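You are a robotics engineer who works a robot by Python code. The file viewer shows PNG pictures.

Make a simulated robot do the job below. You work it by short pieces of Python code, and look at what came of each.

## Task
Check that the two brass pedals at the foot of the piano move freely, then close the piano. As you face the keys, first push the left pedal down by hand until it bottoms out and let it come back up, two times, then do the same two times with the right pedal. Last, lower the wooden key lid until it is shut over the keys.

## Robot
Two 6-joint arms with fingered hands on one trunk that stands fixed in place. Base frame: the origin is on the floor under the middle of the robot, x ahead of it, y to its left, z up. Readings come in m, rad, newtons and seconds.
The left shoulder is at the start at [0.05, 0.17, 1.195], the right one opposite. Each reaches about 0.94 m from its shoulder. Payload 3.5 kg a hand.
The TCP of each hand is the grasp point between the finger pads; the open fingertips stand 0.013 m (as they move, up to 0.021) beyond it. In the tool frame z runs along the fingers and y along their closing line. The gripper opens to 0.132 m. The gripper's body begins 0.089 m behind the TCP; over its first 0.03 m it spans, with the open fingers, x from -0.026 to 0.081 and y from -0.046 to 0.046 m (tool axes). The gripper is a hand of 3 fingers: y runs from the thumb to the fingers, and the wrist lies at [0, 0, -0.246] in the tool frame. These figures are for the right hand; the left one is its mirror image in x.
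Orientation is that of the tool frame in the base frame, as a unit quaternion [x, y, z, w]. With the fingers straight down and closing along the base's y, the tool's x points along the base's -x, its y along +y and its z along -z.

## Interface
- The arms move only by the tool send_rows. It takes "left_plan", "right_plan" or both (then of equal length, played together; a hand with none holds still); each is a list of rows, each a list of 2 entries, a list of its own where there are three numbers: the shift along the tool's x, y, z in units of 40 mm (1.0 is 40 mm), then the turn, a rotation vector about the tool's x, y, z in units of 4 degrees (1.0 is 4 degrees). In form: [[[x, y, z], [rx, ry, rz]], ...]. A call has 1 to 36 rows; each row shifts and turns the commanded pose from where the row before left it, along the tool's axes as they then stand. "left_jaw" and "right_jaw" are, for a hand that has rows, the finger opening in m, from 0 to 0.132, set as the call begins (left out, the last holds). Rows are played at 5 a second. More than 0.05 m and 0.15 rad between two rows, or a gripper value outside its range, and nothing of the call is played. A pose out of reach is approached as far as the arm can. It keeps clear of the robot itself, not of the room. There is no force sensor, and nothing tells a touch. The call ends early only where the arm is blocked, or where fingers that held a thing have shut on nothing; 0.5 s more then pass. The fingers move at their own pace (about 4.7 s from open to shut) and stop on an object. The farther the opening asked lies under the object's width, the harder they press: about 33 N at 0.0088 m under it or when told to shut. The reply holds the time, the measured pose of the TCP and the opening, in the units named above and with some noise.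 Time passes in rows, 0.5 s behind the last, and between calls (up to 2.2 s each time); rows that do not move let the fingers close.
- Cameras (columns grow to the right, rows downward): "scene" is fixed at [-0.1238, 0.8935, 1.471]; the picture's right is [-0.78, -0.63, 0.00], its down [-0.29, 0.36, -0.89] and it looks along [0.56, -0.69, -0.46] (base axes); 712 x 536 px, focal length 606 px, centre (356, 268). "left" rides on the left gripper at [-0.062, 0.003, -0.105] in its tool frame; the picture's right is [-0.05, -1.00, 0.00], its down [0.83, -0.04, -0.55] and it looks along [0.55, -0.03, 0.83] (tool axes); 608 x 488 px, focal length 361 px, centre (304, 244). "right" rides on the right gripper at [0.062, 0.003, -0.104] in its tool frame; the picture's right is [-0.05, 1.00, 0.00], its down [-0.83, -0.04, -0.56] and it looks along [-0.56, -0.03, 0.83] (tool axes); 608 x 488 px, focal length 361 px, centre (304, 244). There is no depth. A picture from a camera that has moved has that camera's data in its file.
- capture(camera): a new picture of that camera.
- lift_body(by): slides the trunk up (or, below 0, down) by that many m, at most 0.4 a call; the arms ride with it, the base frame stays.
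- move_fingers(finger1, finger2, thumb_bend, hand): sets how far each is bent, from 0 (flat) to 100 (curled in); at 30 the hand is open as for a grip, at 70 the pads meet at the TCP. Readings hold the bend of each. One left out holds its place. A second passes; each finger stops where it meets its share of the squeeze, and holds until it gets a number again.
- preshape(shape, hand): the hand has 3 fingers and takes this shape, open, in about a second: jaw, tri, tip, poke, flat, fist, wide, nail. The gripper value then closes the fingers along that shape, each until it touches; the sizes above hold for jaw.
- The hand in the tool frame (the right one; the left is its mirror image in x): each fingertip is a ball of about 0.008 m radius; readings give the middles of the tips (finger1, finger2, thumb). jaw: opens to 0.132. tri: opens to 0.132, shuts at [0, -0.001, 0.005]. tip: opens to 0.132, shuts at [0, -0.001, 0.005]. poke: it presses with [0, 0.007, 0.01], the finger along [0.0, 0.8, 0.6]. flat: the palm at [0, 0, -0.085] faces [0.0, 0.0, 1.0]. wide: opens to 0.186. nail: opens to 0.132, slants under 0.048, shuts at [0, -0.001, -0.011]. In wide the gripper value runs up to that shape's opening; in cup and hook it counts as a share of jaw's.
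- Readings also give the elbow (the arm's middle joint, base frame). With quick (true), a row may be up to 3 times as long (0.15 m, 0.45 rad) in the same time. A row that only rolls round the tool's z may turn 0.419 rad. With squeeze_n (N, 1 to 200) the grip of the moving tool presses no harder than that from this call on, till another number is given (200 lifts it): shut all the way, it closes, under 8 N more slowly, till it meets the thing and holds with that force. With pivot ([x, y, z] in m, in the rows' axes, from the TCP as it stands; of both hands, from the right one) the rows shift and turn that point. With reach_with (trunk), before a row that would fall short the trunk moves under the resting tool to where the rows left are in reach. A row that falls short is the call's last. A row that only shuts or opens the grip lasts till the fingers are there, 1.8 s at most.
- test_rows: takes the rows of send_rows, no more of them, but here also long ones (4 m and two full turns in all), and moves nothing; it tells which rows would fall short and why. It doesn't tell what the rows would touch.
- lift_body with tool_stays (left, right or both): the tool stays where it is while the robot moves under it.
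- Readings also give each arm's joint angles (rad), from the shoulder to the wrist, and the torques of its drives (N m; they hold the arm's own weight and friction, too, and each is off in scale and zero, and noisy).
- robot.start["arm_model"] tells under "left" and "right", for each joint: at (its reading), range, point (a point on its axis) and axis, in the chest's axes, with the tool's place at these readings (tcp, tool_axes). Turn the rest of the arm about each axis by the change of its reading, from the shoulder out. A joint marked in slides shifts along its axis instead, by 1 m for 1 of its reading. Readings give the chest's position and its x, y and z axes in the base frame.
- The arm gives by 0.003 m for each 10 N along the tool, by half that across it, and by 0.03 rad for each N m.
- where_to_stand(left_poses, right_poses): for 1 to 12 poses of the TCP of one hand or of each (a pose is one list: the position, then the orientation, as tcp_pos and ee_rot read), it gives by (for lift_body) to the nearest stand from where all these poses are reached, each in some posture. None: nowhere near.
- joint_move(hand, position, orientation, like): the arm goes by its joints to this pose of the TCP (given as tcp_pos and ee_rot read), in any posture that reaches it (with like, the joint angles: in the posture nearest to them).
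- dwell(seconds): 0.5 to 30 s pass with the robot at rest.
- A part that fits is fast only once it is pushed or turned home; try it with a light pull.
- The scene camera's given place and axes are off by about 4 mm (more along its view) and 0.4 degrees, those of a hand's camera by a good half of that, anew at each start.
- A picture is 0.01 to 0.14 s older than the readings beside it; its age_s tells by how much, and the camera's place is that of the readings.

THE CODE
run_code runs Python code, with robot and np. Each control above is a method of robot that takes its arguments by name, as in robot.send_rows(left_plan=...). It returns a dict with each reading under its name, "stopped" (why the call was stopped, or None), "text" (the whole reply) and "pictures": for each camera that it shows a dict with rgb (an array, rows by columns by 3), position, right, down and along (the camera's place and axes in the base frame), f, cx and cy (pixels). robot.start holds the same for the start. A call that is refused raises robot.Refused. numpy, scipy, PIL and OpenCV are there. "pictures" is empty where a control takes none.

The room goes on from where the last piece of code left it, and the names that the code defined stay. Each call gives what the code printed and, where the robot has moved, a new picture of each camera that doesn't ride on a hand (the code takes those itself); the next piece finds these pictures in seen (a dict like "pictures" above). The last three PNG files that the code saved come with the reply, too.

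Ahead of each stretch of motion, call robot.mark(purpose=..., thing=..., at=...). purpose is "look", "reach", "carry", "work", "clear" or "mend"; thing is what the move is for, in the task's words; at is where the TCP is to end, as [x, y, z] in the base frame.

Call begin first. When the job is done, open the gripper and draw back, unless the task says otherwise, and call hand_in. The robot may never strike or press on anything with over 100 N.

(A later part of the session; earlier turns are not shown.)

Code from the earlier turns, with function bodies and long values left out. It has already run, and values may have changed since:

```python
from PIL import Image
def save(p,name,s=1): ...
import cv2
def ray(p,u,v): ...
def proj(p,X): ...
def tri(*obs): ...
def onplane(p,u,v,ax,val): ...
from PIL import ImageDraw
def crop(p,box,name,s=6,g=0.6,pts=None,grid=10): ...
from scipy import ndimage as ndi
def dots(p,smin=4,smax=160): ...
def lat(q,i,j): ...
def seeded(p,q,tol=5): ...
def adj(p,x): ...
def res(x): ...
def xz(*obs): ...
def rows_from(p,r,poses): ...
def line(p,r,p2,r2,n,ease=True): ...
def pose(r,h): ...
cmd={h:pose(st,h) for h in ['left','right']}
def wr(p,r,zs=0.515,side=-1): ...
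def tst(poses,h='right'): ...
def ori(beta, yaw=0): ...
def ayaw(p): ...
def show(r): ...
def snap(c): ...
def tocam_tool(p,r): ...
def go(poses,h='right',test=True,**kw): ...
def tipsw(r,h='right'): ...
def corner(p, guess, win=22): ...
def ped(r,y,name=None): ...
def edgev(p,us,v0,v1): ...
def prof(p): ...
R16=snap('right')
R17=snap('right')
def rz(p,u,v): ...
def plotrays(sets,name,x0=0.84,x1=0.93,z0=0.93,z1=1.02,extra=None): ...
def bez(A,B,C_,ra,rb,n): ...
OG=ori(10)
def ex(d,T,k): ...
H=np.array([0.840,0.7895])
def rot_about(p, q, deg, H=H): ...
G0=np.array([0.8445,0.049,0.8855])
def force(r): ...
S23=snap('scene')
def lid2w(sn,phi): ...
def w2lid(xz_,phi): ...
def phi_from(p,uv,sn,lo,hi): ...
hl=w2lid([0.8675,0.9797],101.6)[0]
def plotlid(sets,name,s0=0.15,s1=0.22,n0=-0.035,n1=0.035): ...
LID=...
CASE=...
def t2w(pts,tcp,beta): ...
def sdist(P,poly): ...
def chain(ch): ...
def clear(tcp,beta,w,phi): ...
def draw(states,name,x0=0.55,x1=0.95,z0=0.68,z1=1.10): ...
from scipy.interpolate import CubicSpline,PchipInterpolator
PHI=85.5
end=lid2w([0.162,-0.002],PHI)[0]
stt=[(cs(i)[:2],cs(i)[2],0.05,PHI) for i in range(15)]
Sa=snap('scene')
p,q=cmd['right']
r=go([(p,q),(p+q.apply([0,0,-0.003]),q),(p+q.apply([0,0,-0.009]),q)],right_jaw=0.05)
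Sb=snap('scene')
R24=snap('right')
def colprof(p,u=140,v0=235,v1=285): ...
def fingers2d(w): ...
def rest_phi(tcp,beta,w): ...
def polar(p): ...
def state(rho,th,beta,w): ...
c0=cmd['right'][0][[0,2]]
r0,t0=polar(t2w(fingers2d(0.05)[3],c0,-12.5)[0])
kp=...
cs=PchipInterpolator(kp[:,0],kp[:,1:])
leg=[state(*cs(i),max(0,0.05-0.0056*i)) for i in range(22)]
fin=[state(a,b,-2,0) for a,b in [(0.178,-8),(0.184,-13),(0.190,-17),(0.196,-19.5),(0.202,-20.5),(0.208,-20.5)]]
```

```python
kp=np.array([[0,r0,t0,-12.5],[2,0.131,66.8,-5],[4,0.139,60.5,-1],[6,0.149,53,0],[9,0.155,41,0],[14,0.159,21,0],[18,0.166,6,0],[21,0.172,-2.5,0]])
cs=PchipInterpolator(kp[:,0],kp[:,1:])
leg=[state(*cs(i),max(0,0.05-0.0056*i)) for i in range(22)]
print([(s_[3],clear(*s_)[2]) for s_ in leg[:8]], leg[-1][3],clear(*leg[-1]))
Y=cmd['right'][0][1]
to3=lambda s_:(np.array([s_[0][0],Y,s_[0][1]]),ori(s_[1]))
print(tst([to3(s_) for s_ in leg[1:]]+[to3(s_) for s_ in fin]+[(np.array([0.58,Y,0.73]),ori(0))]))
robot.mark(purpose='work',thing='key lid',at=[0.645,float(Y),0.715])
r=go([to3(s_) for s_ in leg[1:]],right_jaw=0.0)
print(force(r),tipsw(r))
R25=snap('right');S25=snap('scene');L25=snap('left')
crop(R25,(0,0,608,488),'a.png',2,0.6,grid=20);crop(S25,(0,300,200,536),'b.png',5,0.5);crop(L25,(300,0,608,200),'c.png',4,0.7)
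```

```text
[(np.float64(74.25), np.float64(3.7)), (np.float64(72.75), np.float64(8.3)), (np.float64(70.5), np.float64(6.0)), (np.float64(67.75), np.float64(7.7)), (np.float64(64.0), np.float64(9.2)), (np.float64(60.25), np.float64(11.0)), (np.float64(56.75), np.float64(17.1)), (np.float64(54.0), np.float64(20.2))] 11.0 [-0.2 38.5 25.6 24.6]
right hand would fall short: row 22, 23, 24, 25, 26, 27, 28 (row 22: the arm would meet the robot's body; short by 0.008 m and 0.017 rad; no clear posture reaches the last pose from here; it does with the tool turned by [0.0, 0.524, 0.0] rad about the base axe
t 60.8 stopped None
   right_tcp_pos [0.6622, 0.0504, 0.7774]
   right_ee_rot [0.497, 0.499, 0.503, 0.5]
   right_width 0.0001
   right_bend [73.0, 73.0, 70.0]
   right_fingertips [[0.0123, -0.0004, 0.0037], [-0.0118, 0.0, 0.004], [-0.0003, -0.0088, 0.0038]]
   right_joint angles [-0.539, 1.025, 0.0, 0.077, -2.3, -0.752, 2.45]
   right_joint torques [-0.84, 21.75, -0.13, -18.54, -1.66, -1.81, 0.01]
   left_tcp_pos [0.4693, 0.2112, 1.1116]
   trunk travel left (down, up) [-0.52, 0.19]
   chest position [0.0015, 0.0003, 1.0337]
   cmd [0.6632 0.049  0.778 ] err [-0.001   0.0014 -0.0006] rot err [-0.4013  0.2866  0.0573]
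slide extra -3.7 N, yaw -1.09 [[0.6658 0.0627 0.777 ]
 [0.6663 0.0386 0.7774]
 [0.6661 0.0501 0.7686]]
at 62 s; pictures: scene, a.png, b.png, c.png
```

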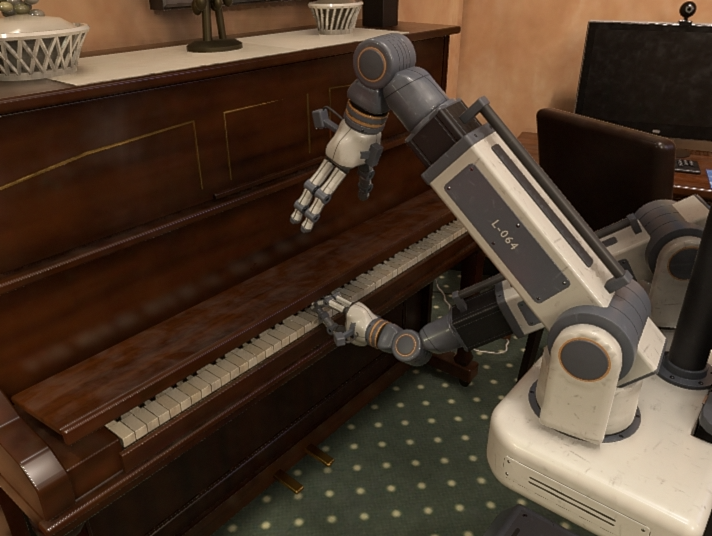

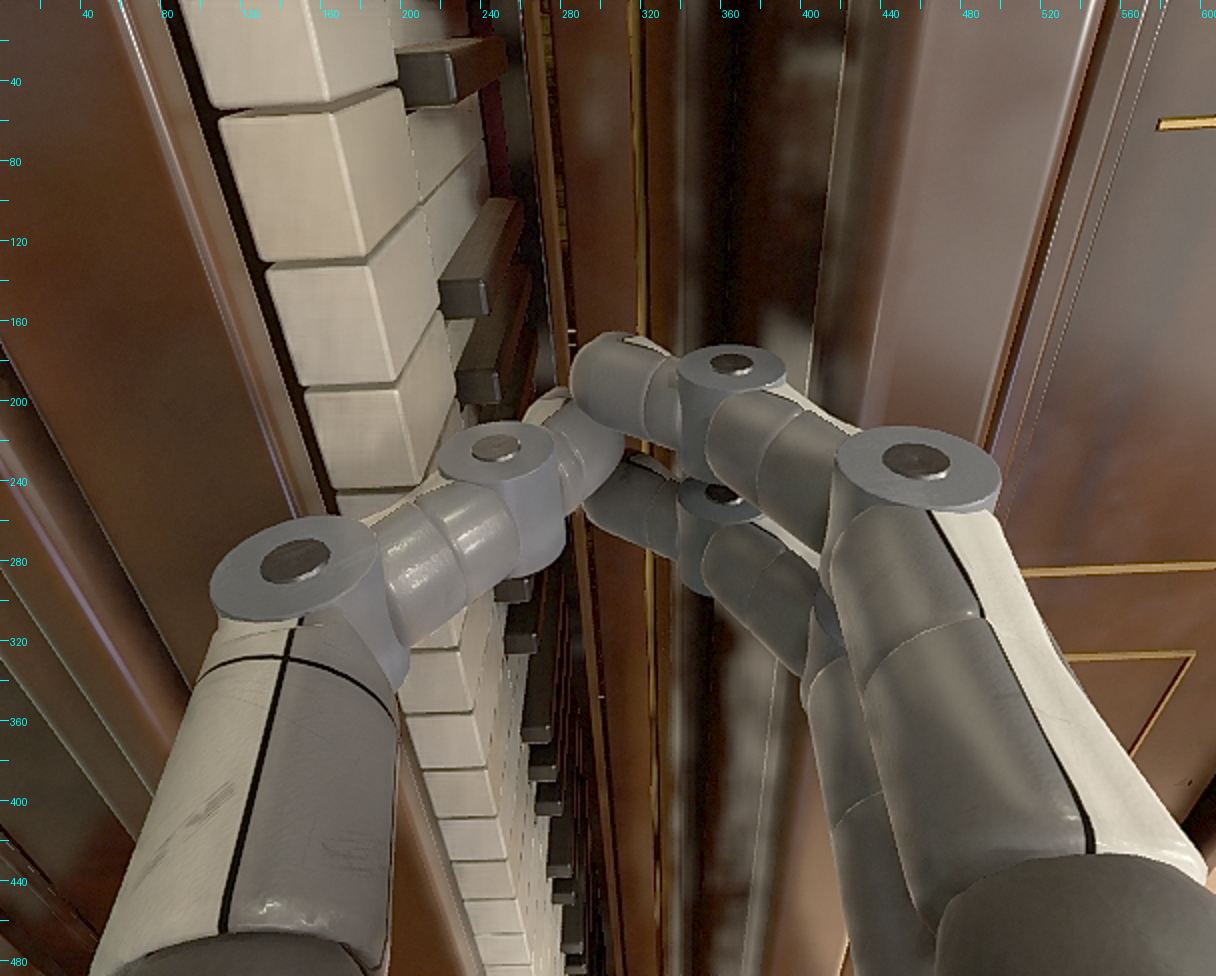

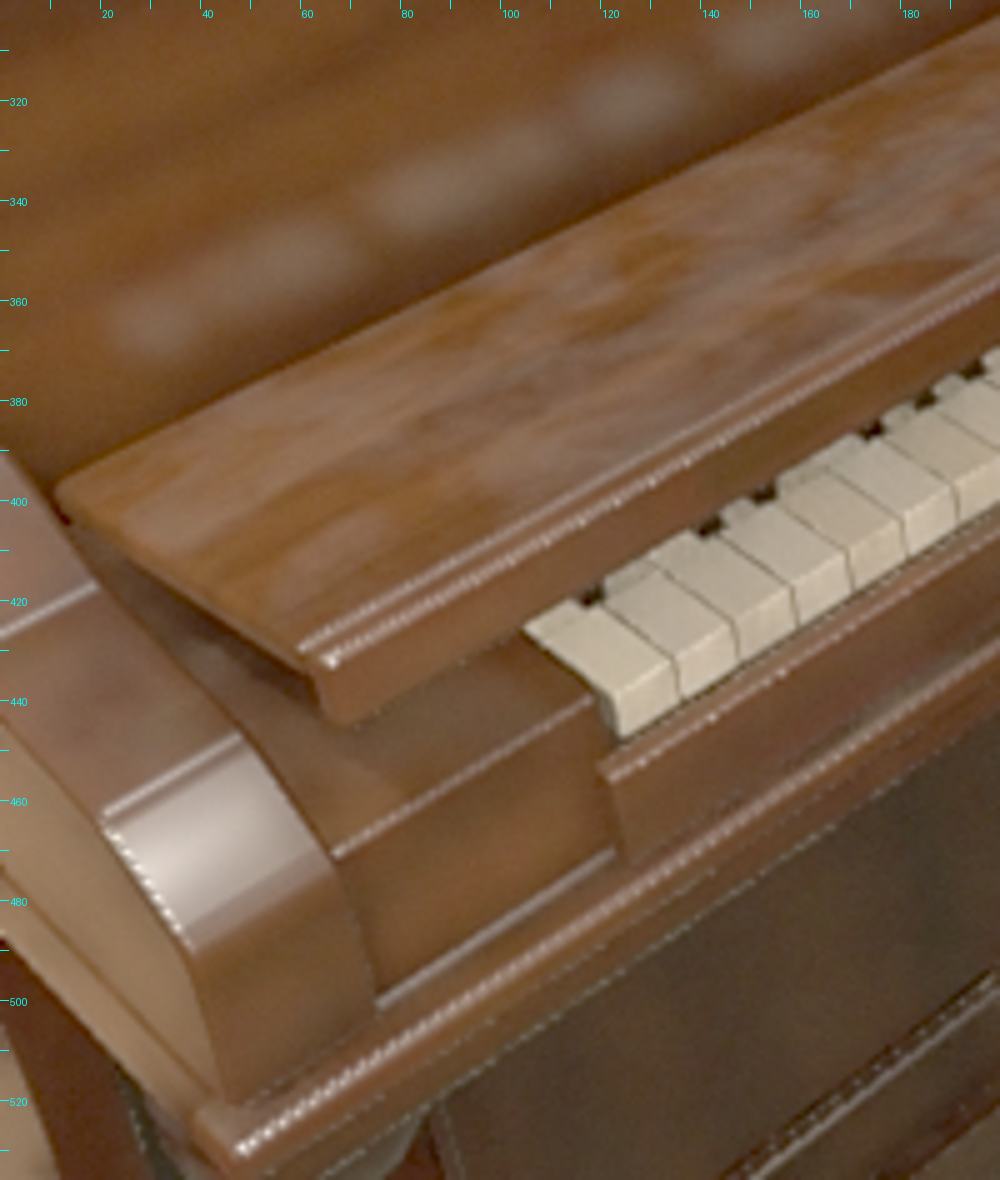

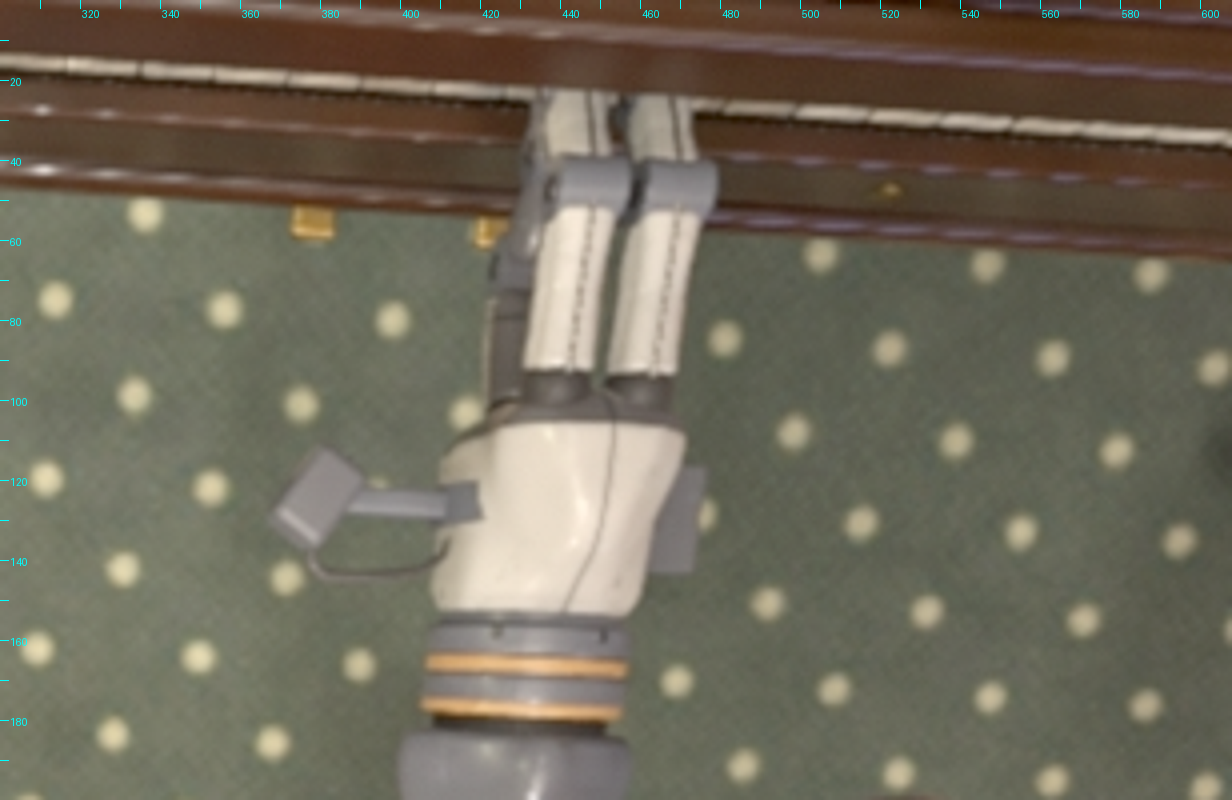

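```python
sets={'R25':(R25,[(92,80),(105,80),(171,80),(415,80),(448,80),(530,80),(537,80)],'red'),
'L25':(L25,[(400,19.5),(400,34.2),(400,49),(400,8)],'green'),
'S25':(S25,[(100,428.5),(100,413),(100,409),(150,437.5)],'orange'),
'R16':(R16,[(527,60),(570,70)],'blue'),'R17':(R17,[(251,60),(295,60)],'magenta')}
t25=np.array(r['right_tcp_pos'])[[0,2]]
def ex(d,T,k):
    d.polygon([T(*p) for p in CASE],outline='black');d.polygon([T(*p) for p in lid2w(LID,9.5)],outline='black')
    for t in tipsw(r):
        x,y=T(t[0],t[2]);q=0.009*k;d.ellipse([x-q,y-q,x+q,y+q],outline='black')
plotrays(sets,'a.png',0.58,0.74,0.69,0.86,ex)
for uv in [(68.5,445),(66,432),(60,430),(11,398.5),(13,403.5),(62.5,436),(64.5,442)]: print(uv,onplane(S25,*uv,1,0.622),onplane(S25,*uv,1,0.627))
for uv in [(67,471),(118.5,439)]: print('block',onplane(S25,*uv,0,0.676))
```

```text
(68.5, 445) [0.6523 0.622  0.8083] [0.6377 0.627  0.8207]
(66, 432) [0.6473 0.622  0.8368] [0.6328 0.627  0.8487]
(60, 430) [0.6685 0.622  0.8286] [0.6536 0.627  0.8406]
(11, 398.5) [0.8464 0.622  0.7969] [0.8281 0.627  0.8095]
(13, 403.5) [0.8447 0.622  0.787 ] [0.8264 0.627  0.7998]
(62.5, 436) [0.6656 0.622  0.8184] [0.6508 0.627  0.8306]
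(64.5, 442) [0.6647 0.622  0.8069] [0.6499 0.627  0.8194]
block [0.676  0.6266 0.7433]
block [0.676  0.5364 0.7437]
at 62 s; pictures: a.png
```

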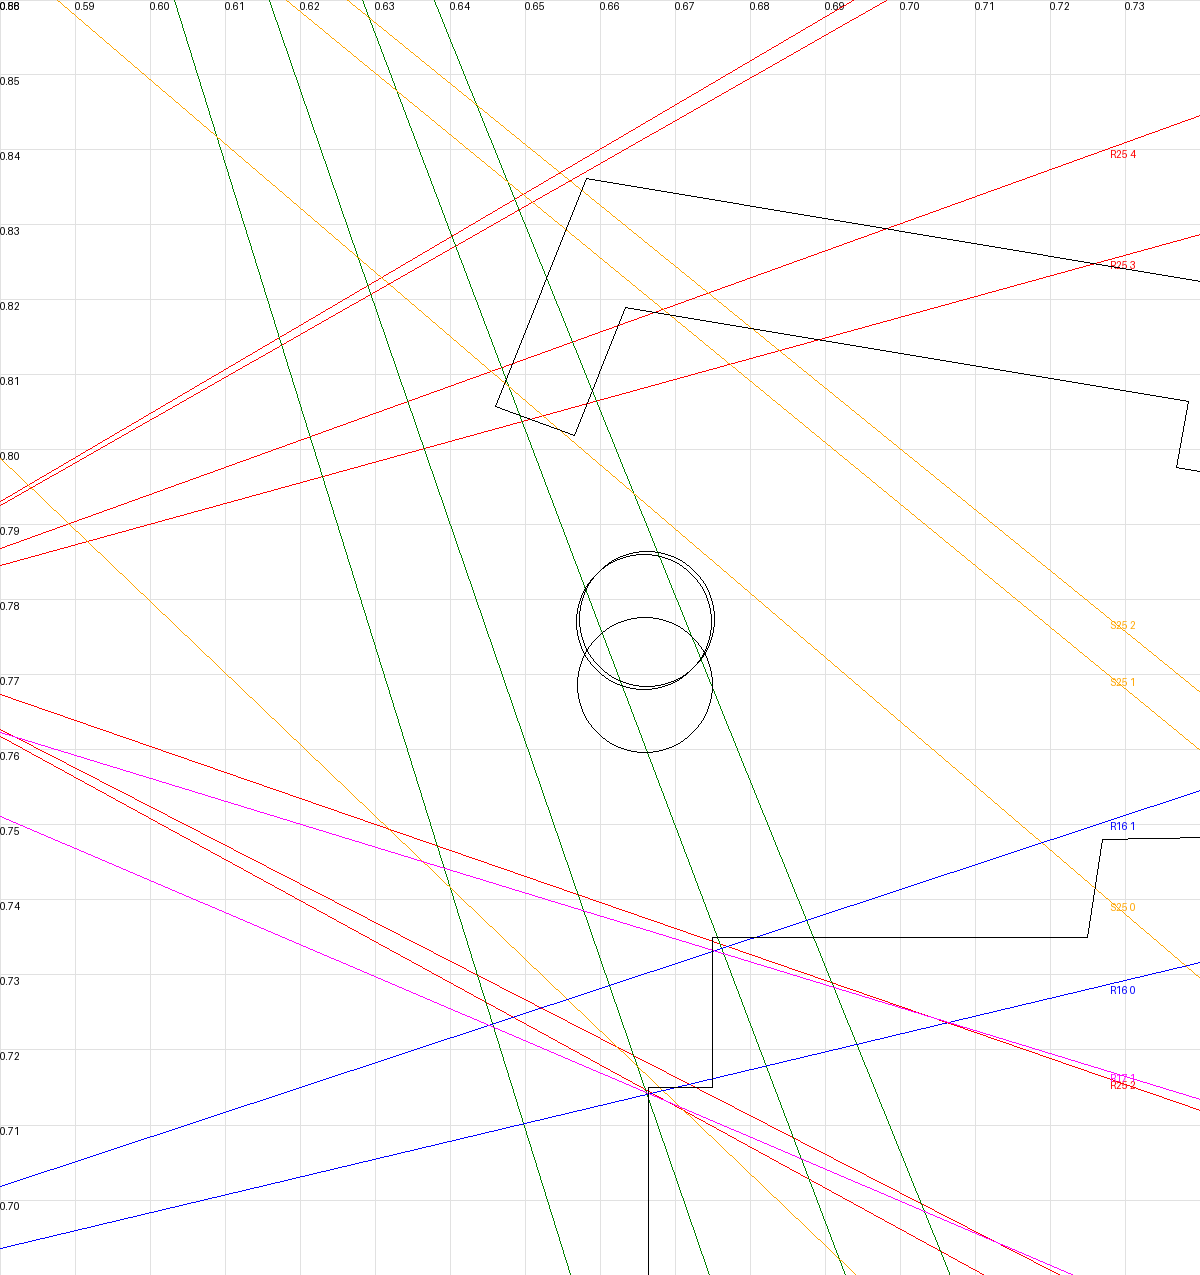

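```python
r=robot.lift_body(by=-0.10,tool_stays='right');show(r);print(force(r),tipsw(r))
R26=snap('right');crop(R26,(0,0,608,488),'a.png',2,0.6,grid=20)
kp=np.array([[0,0.6632,0.778],[2,0.6595,0.761],[4,0.656,0.744],[6,0.652,0.731],[8,0.6495,0.721],[10,0.6492,0.713],[12,0.648,0.706]])
cs=PchipInterpolator(kp[:,0],kp[:,1:])
last=[(np.array([cs(i)[0],Y,cs(i)[1]]),ori(0)) for i in range(1,13)]
print(tst(last+[(np.array([0.585,Y+0.02,0.725]),ori(0))]))
```

```text
t 64.2 stopped None
   right_tcp_pos [0.662, 0.0493, 0.7782]
   right_ee_rot [0.497, 0.499, 0.504, 0.501]
   right_width 0.0001
   right_bend [73.0, 74.0, 70.0]
   right_fingertips [[0.0123, -0.0004, 0.0037], [-0.0119, -0.0007, 0.0027], [-0.0003, -0.0088, 0.0038]]
   right_joint angles [-0.539, 1.211, 0.0, 0.035, -2.119, -0.641, 2.217]
   right_joint torques [-0.27, 21.79, -0.11, -10.58, -2.03, -1.33, 0.01]
   left_tcp_pos [0.4701, 0.2105, 1.0132]
   trunk travel left (down, up) [-0.42, 0.29]
   chest position [0.0011, -0.0001, 0.9364]
slide extra -0.5 N, yaw -0.52 [[0.6656 0.0616 0.7778]
 [0.6648 0.0374 0.7775]
 [0.6659 0.049  0.7694]]
every row is in reach
at 64 s; pictures: scene, a.png
```

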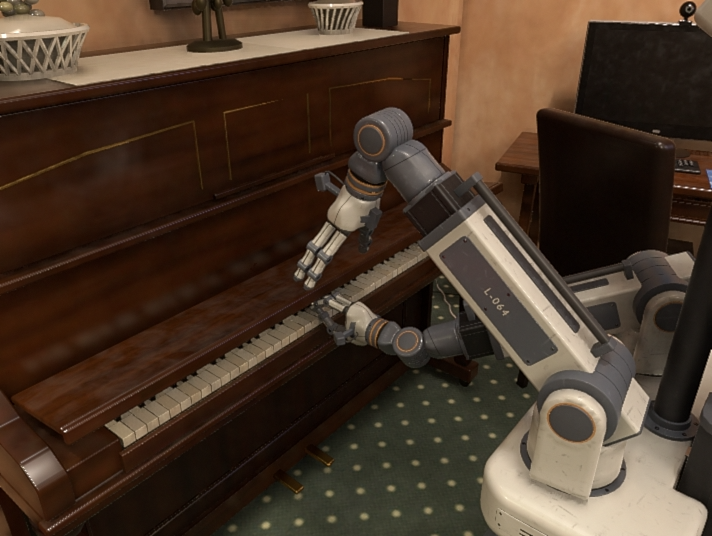

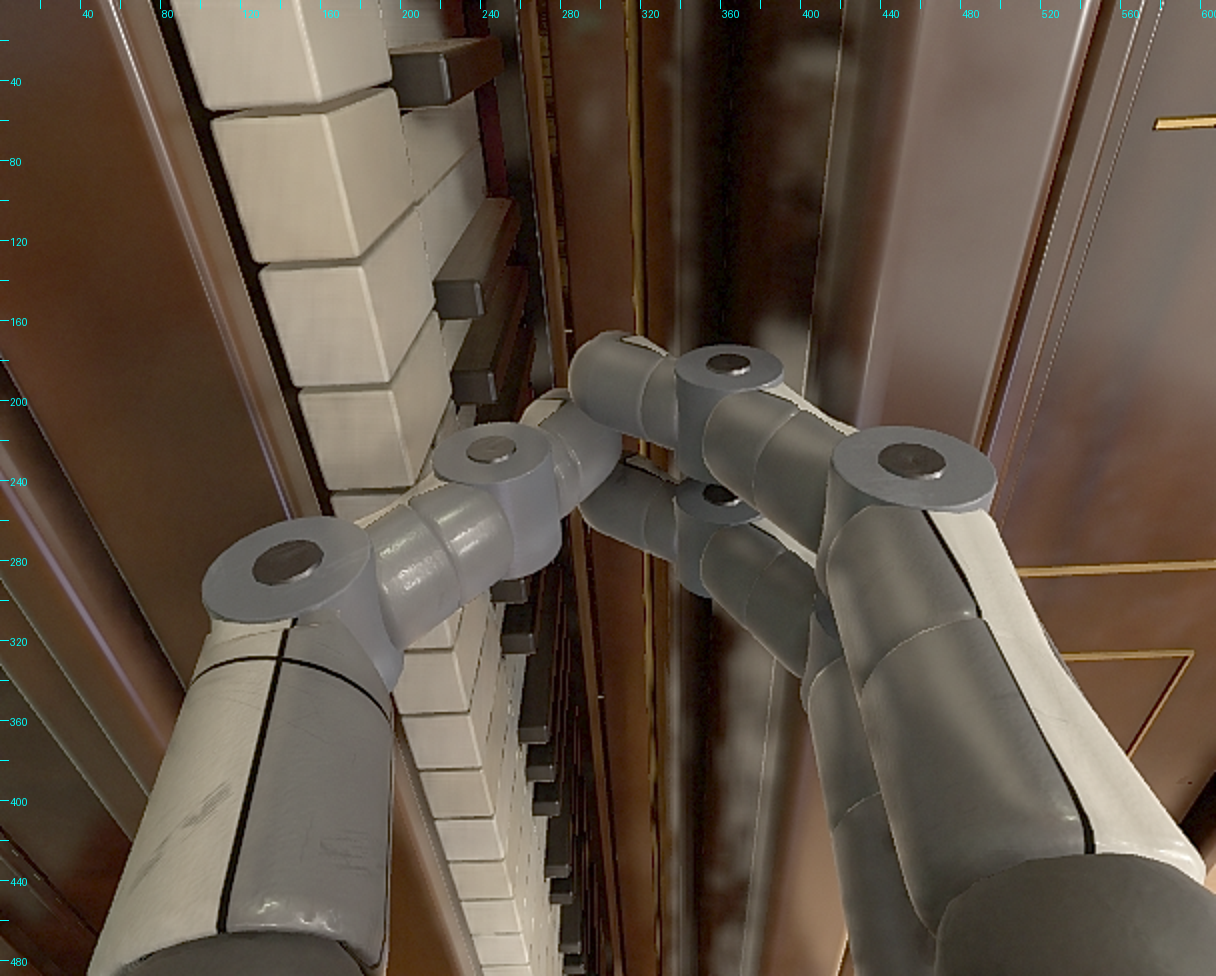

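```python
r=go(last)
print(force(r),tipsw(r))
R27=snap('right');S27=snap('scene');L27=snap('left')
crop(R27,(0,0,608,488),'a.png',2,0.6,grid=20);crop(S27,(0,300,200,536),'b.png',5,0.5);crop(L27,(300,0,608,200),'c.png',4,0.7)
```

```text
t 67.6 stopped None
   right_tcp_pos [0.6486, 0.0502, 0.706]
   right_ee_rot [0.499, 0.501, 0.5, 0.5]
   right_width 0.0001
   right_bend [72.0, 72.0, 70.0]
   right_fingertips [[0.0123, 0.002, 0.0047], [-0.0128, 0.0016, 0.0032], [-0.0005, -0.0062, 0.0037]]
   right_joint angles [-0.555, 1.063, 0.0, 0.054, -2.244, -0.733, 2.388]
   right_joint torques [0.14, 14.83, -0.04, -14.33, -0.56, -0.61, 0.03]
   left_tcp_pos [0.4685, 0.2109, 1.0111]
   trunk travel left (down, up) [-0.42, 0.29]
   chest position [0.0008, 0.0, 0.9364]
   cmd [0.648 0.049 0.706] err [0.0006 0.0012 0.    ] rot err [ 0.      0.1146 -0.1146]
slide extra -0.4 N, yaw -0.11 [[0.6533 0.0625 0.708 ]
 [0.6518 0.0374 0.7076]
 [0.6523 0.0497 0.6998]]
at 68 s; pictures: scene, a.png, b.png, c.png
```

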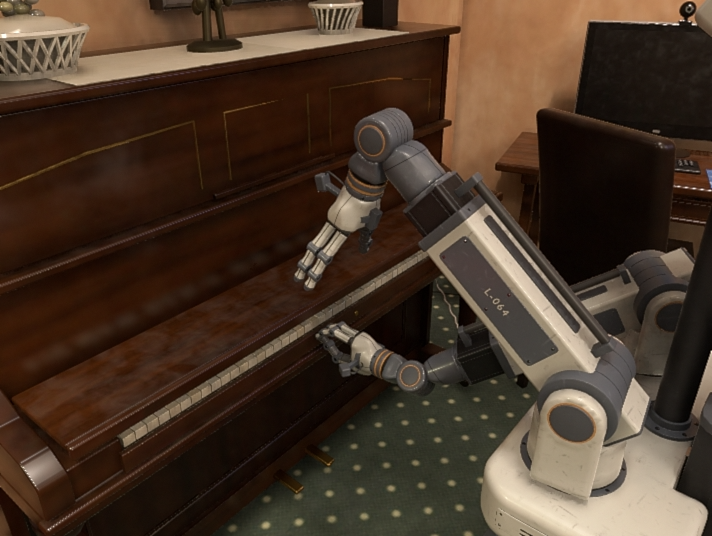

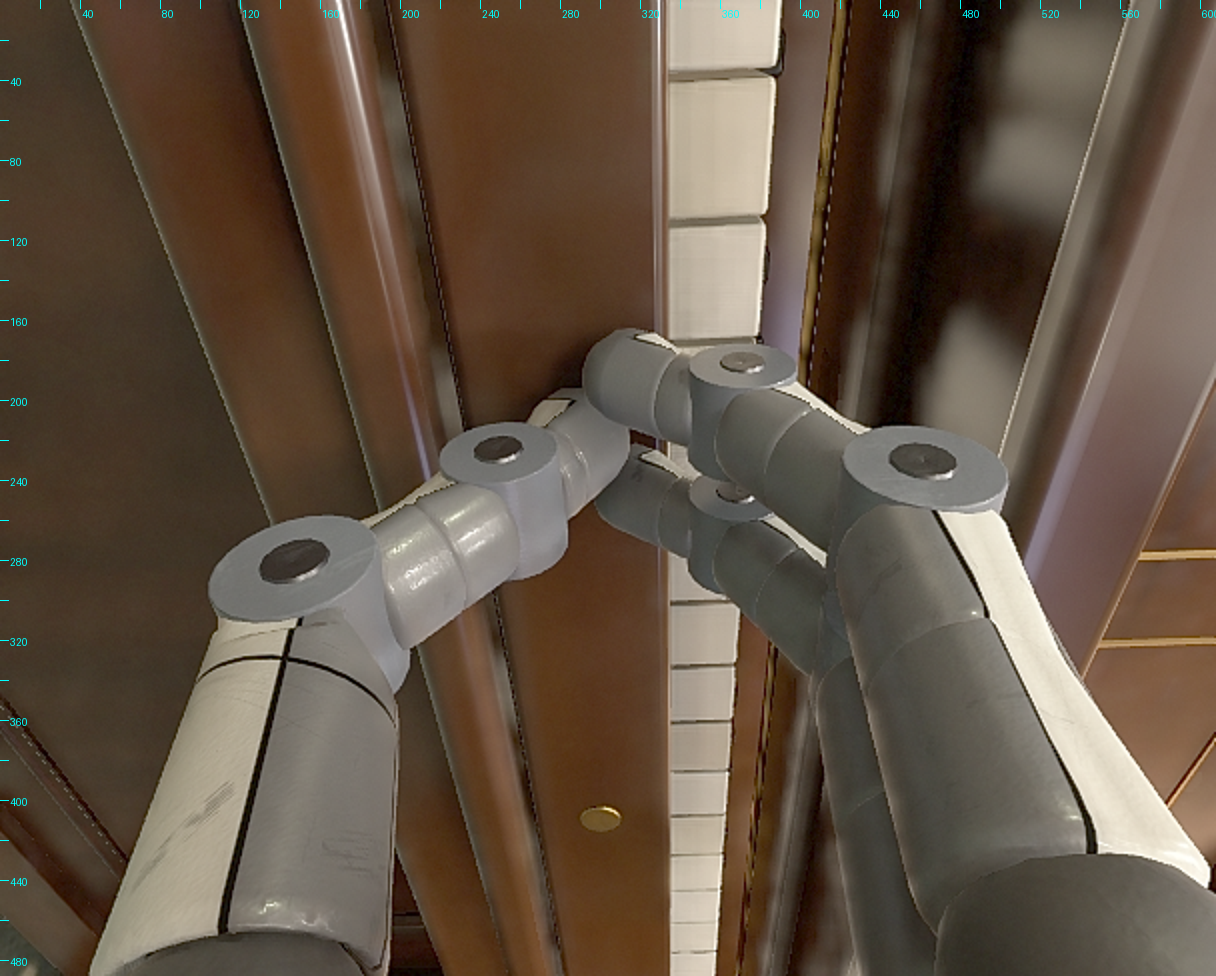

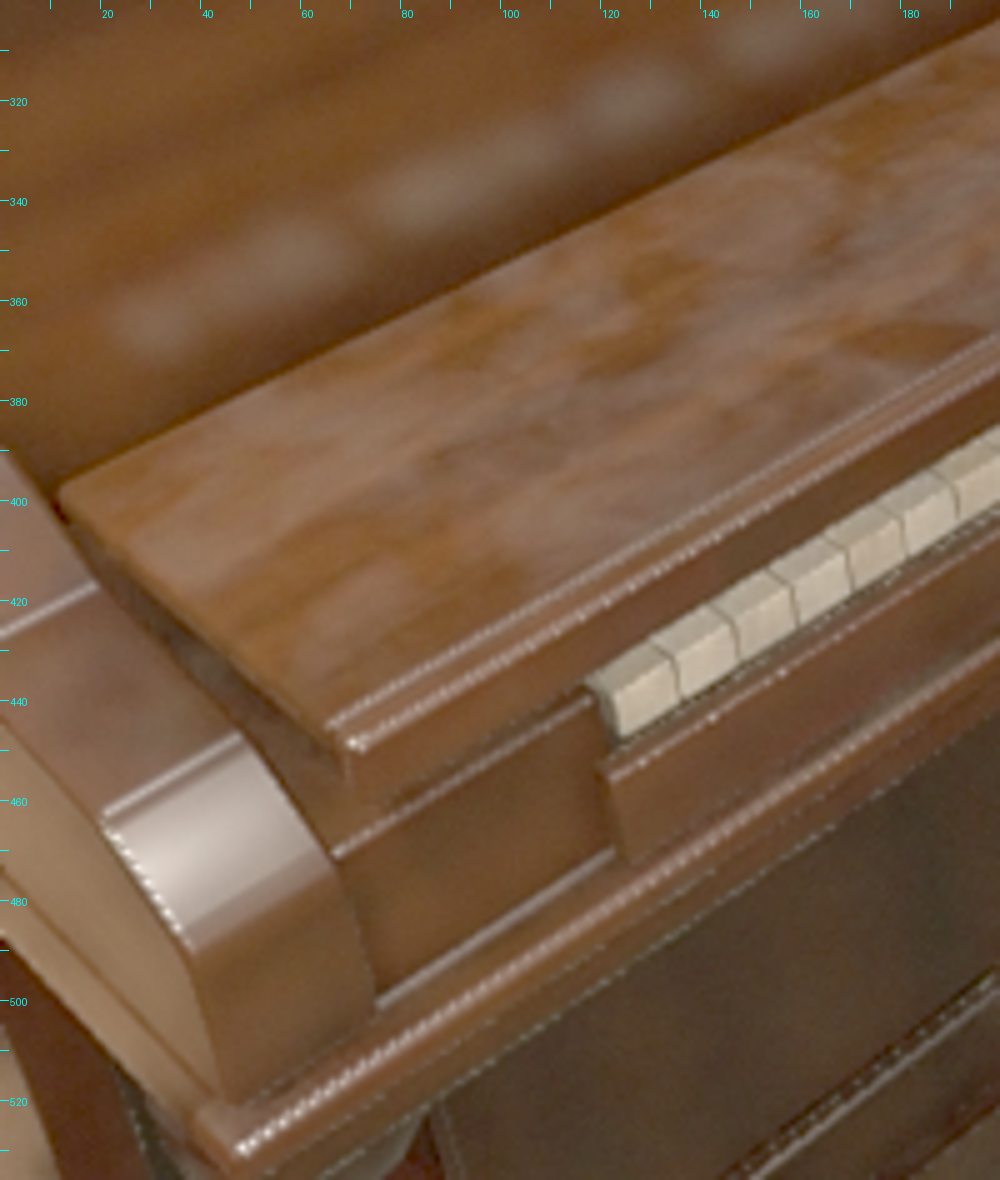

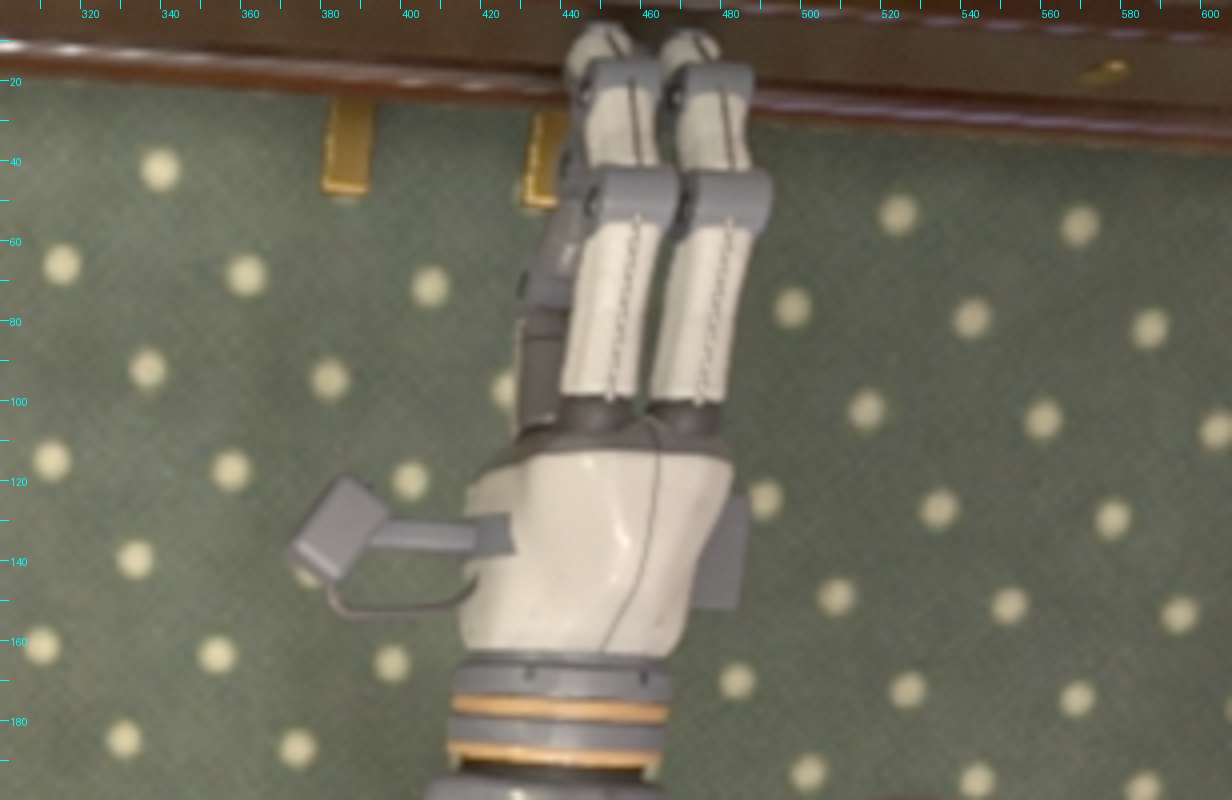

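```python
print('lip top outer',xz((R27,608,190),(S27,120,420.7)),'before',xz((R25,530,80),(S25,100,413)))
print('lip lower',xz((R27,540,100),(S27,100,446.5)),'before',xz((R25,415,80),(S25,100,428.5)))
for y in (0.620,0.622):
    print('board top edge: hinge end',onplane(S27,12.5,398,1,y),'front end',onplane(S27,65.5,445,1,y))
S28=snap('scene');R28=snap('right')
print(np.abs(S28['rgb'][380:470,0:200].astype(float)-S27['rgb'][380:470,0:200]).mean(),np.abs(R28['rgb'][:200,450:].astype(float)-R27['rgb'][:200,450:]).mean())
for p in (R27,R28):
    g=p['rgb'].astype(float).mean(2)[98:103,520:560].mean(0);print(np.argmax(np.diff(g))+520)
a=xz((R27,608,190),(S27,120,420.7));b=xz((R25,530,80),(S25,100,413));print(polar(a),polar(b))
```

```text
lip top outer [0.6469 0.802 ] before [0.651  0.8331]
lip lower [0.6507 0.7738] before [0.6525 0.8046]
board top edge: hinge end [0.845  0.62   0.7974] front end [0.6701 0.62   0.7961]
board top edge: hinge end [0.8378 0.622  0.8024] front end [0.6642 0.622  0.8011]
0.8102592592592592 1.3427637130801688
535
535
(np.float64(0.19347783044467115), np.float64(3.714879217909656)) (np.float64(0.19400257573495558), np.float64(12.988943507985043))
at 68 s; pictures: none, as the robot has not moved
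```

```python
END=None
for p,b in [([0.555,0.085,0.68],15),([0.565,0.075,0.68],15),([0.575,0.06,0.68],15),([0.585,0.069,0.725],0)]:
    path=line(*cmd['right'],p,ori(b),7);t=tst(path);print(p,wr(p,ori(b),0.936),t[:120])
    if t.startswith('every row'): END=path;break
robot.mark(purpose='clear',thing='key lid',at=[float(v) for v in END[-1][0]])
r=go(END,right_jaw=0.132)
R29=snap('right');S29=snap('scene')
crop(R29,(0,0,608,488),'a.png',1.5,0.6,grid=0);crop(S29,(0,0,712,536),'b.png',2,0.6,grid=0)
```

```text
[0.555, 0.085, 0.68] (np.float64(0.417), np.float64(-27.5)) right hand would fall short: row 6, 7 (row 6: joint 3 at its end (1 is at the shoulder); short by 0.004 m and 0.017 rad;
[0.565, 0.075, 0.68] (np.float64(0.417), np.float64(-27.5)) right hand would fall short: row 7 (row 7: joint 3 at its end (1 is at the shoulder); short by 0.009 m and 0.035 rad; th
[0.575, 0.06, 0.68] (np.float64(0.415), np.float64(-27.6)) right hand would fall short: row 6, 7 (row 6: joint 3 at its end (1 is at the shoulder); short by 0.005 m and 0.017 rad;
[0.585, 0.069, 0.725] (np.float64(0.43), np.float64(-29.4)) right hand would fall short: row 7 (row 7: the arm would meet the robot's body; short by 0.005 m and 0.0 rad; no clear p
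Traceback (most recent call last):
  File "code53", line 6, in <module>
    robot.mark(purpose='clear',thing='key lid',at=[float(v) for v in END[-1][0]])
                                                                     ~~~^^^^
TypeError: 'NoneType' object is not subscriptable
at 68 s; pictures: scene
```

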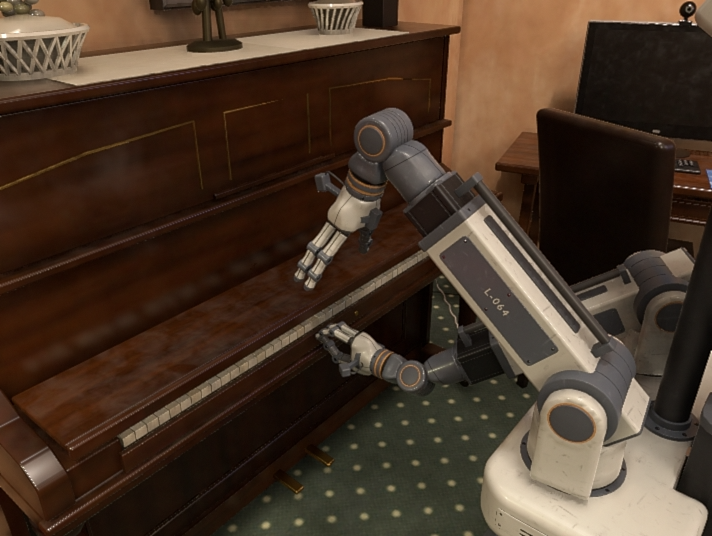

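```python
END=None
for p,b in [([0.556,0.135,0.735],5),([0.56,0.135,0.745],5),([0.575,0.12,0.745],5)]:
    path=line(*cmd['right'],p,ori(b),8);t=tst(path);print(p,[wr(a_,b_,0.936) for a_,b_ in path][-3:],t[:160])
    if t.startswith('every row'): END=path;break
if END:
    robot.mark(purpose='clear',thing='key lid',at=[float(v) for v in END[-1][0]])
    r=go(END,right_jaw=0.132)
    R29=snap('right');S29=snap('scene')
    crop(R29,(0,0,608,488),'a.png',1.5,0.6,grid=0);crop(S29,(0,0,712,536),'b.png',2,0.6,grid=0)
```

```text
[0.556, 0.135, 0.735] [(np.float64(0.443), np.float64(-25.3)), (np.float64(0.441), np.float64(-24.6)), (np.float64(0.44), np.float64(-24.1))] every row is in reach
t 69.6 stopped None
   right_tcp_pos [0.5547, 0.1371, 0.7351]
   right_ee_rot [0.521, 0.522, 0.475, 0.48]
   right_width 0.1311
   right_bend [30.0, 30.0, 30.0]
   right_fingertips [[0.0131, 0.0734, 0.0049], [-0.0117, 0.0737, 0.005], [-0.0001, -0.0752, 0.0038]]
   right_joint angles [-0.873, 1.15, 0.0, 0.021, -1.803, -0.906, 2.035]
   right_joint torques [-0.14, 13.19, -0.2, -11.94, -0.93, -0.46, 0.1]
   left_tcp_pos [0.4684, 0.211, 1.0112]
   trunk travel left (down, up) [-0.42, 0.29]
   chest position [0.0007, 0.0001, 0.9364]
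   cmd [0.556 0.135 0.735] err [-0.0013  0.0021  0.0001] rot err [ 0.0438 -0.244  -0.3335]
at 70 s; pictures: scene, a.png, b.png
```

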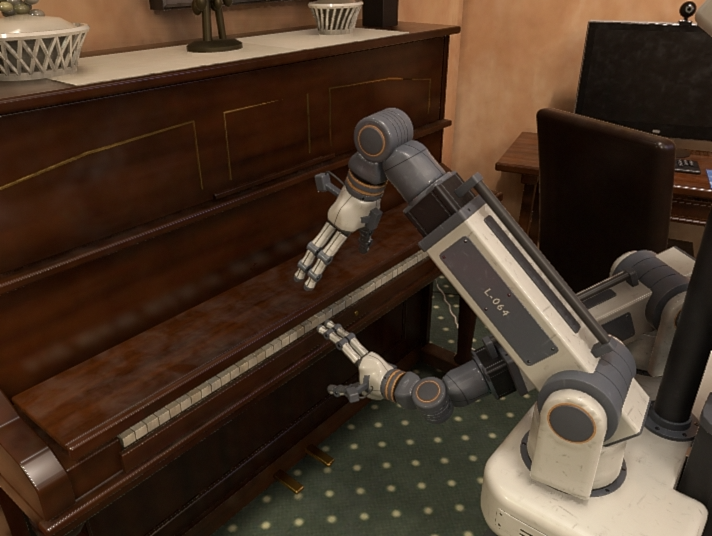

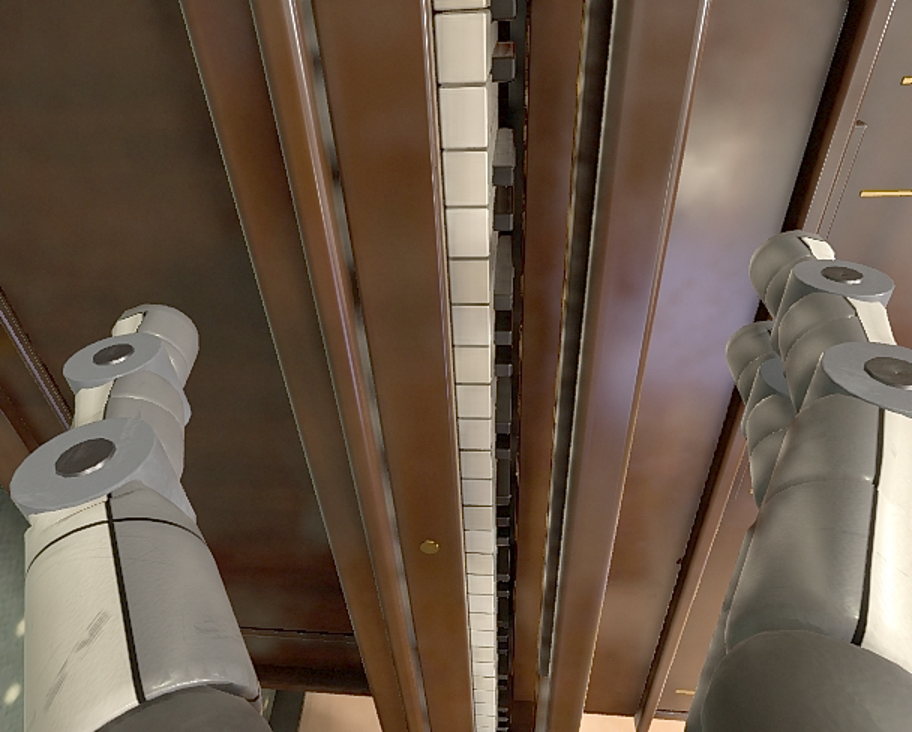

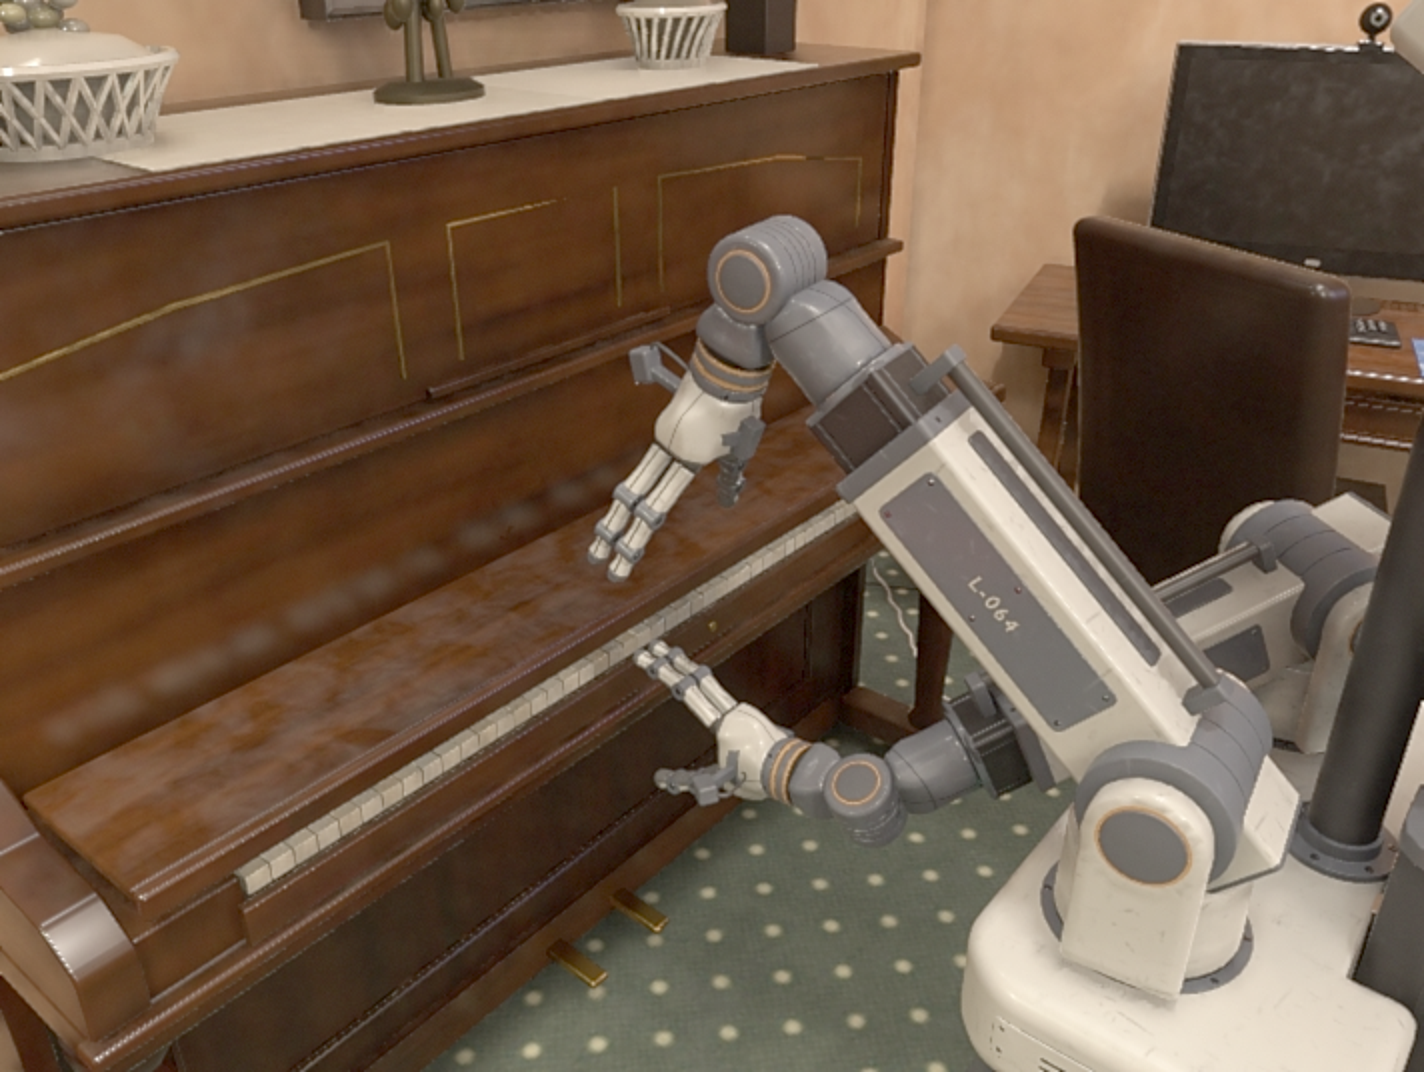

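Request:
hand_in()

```text
Handed in.
```

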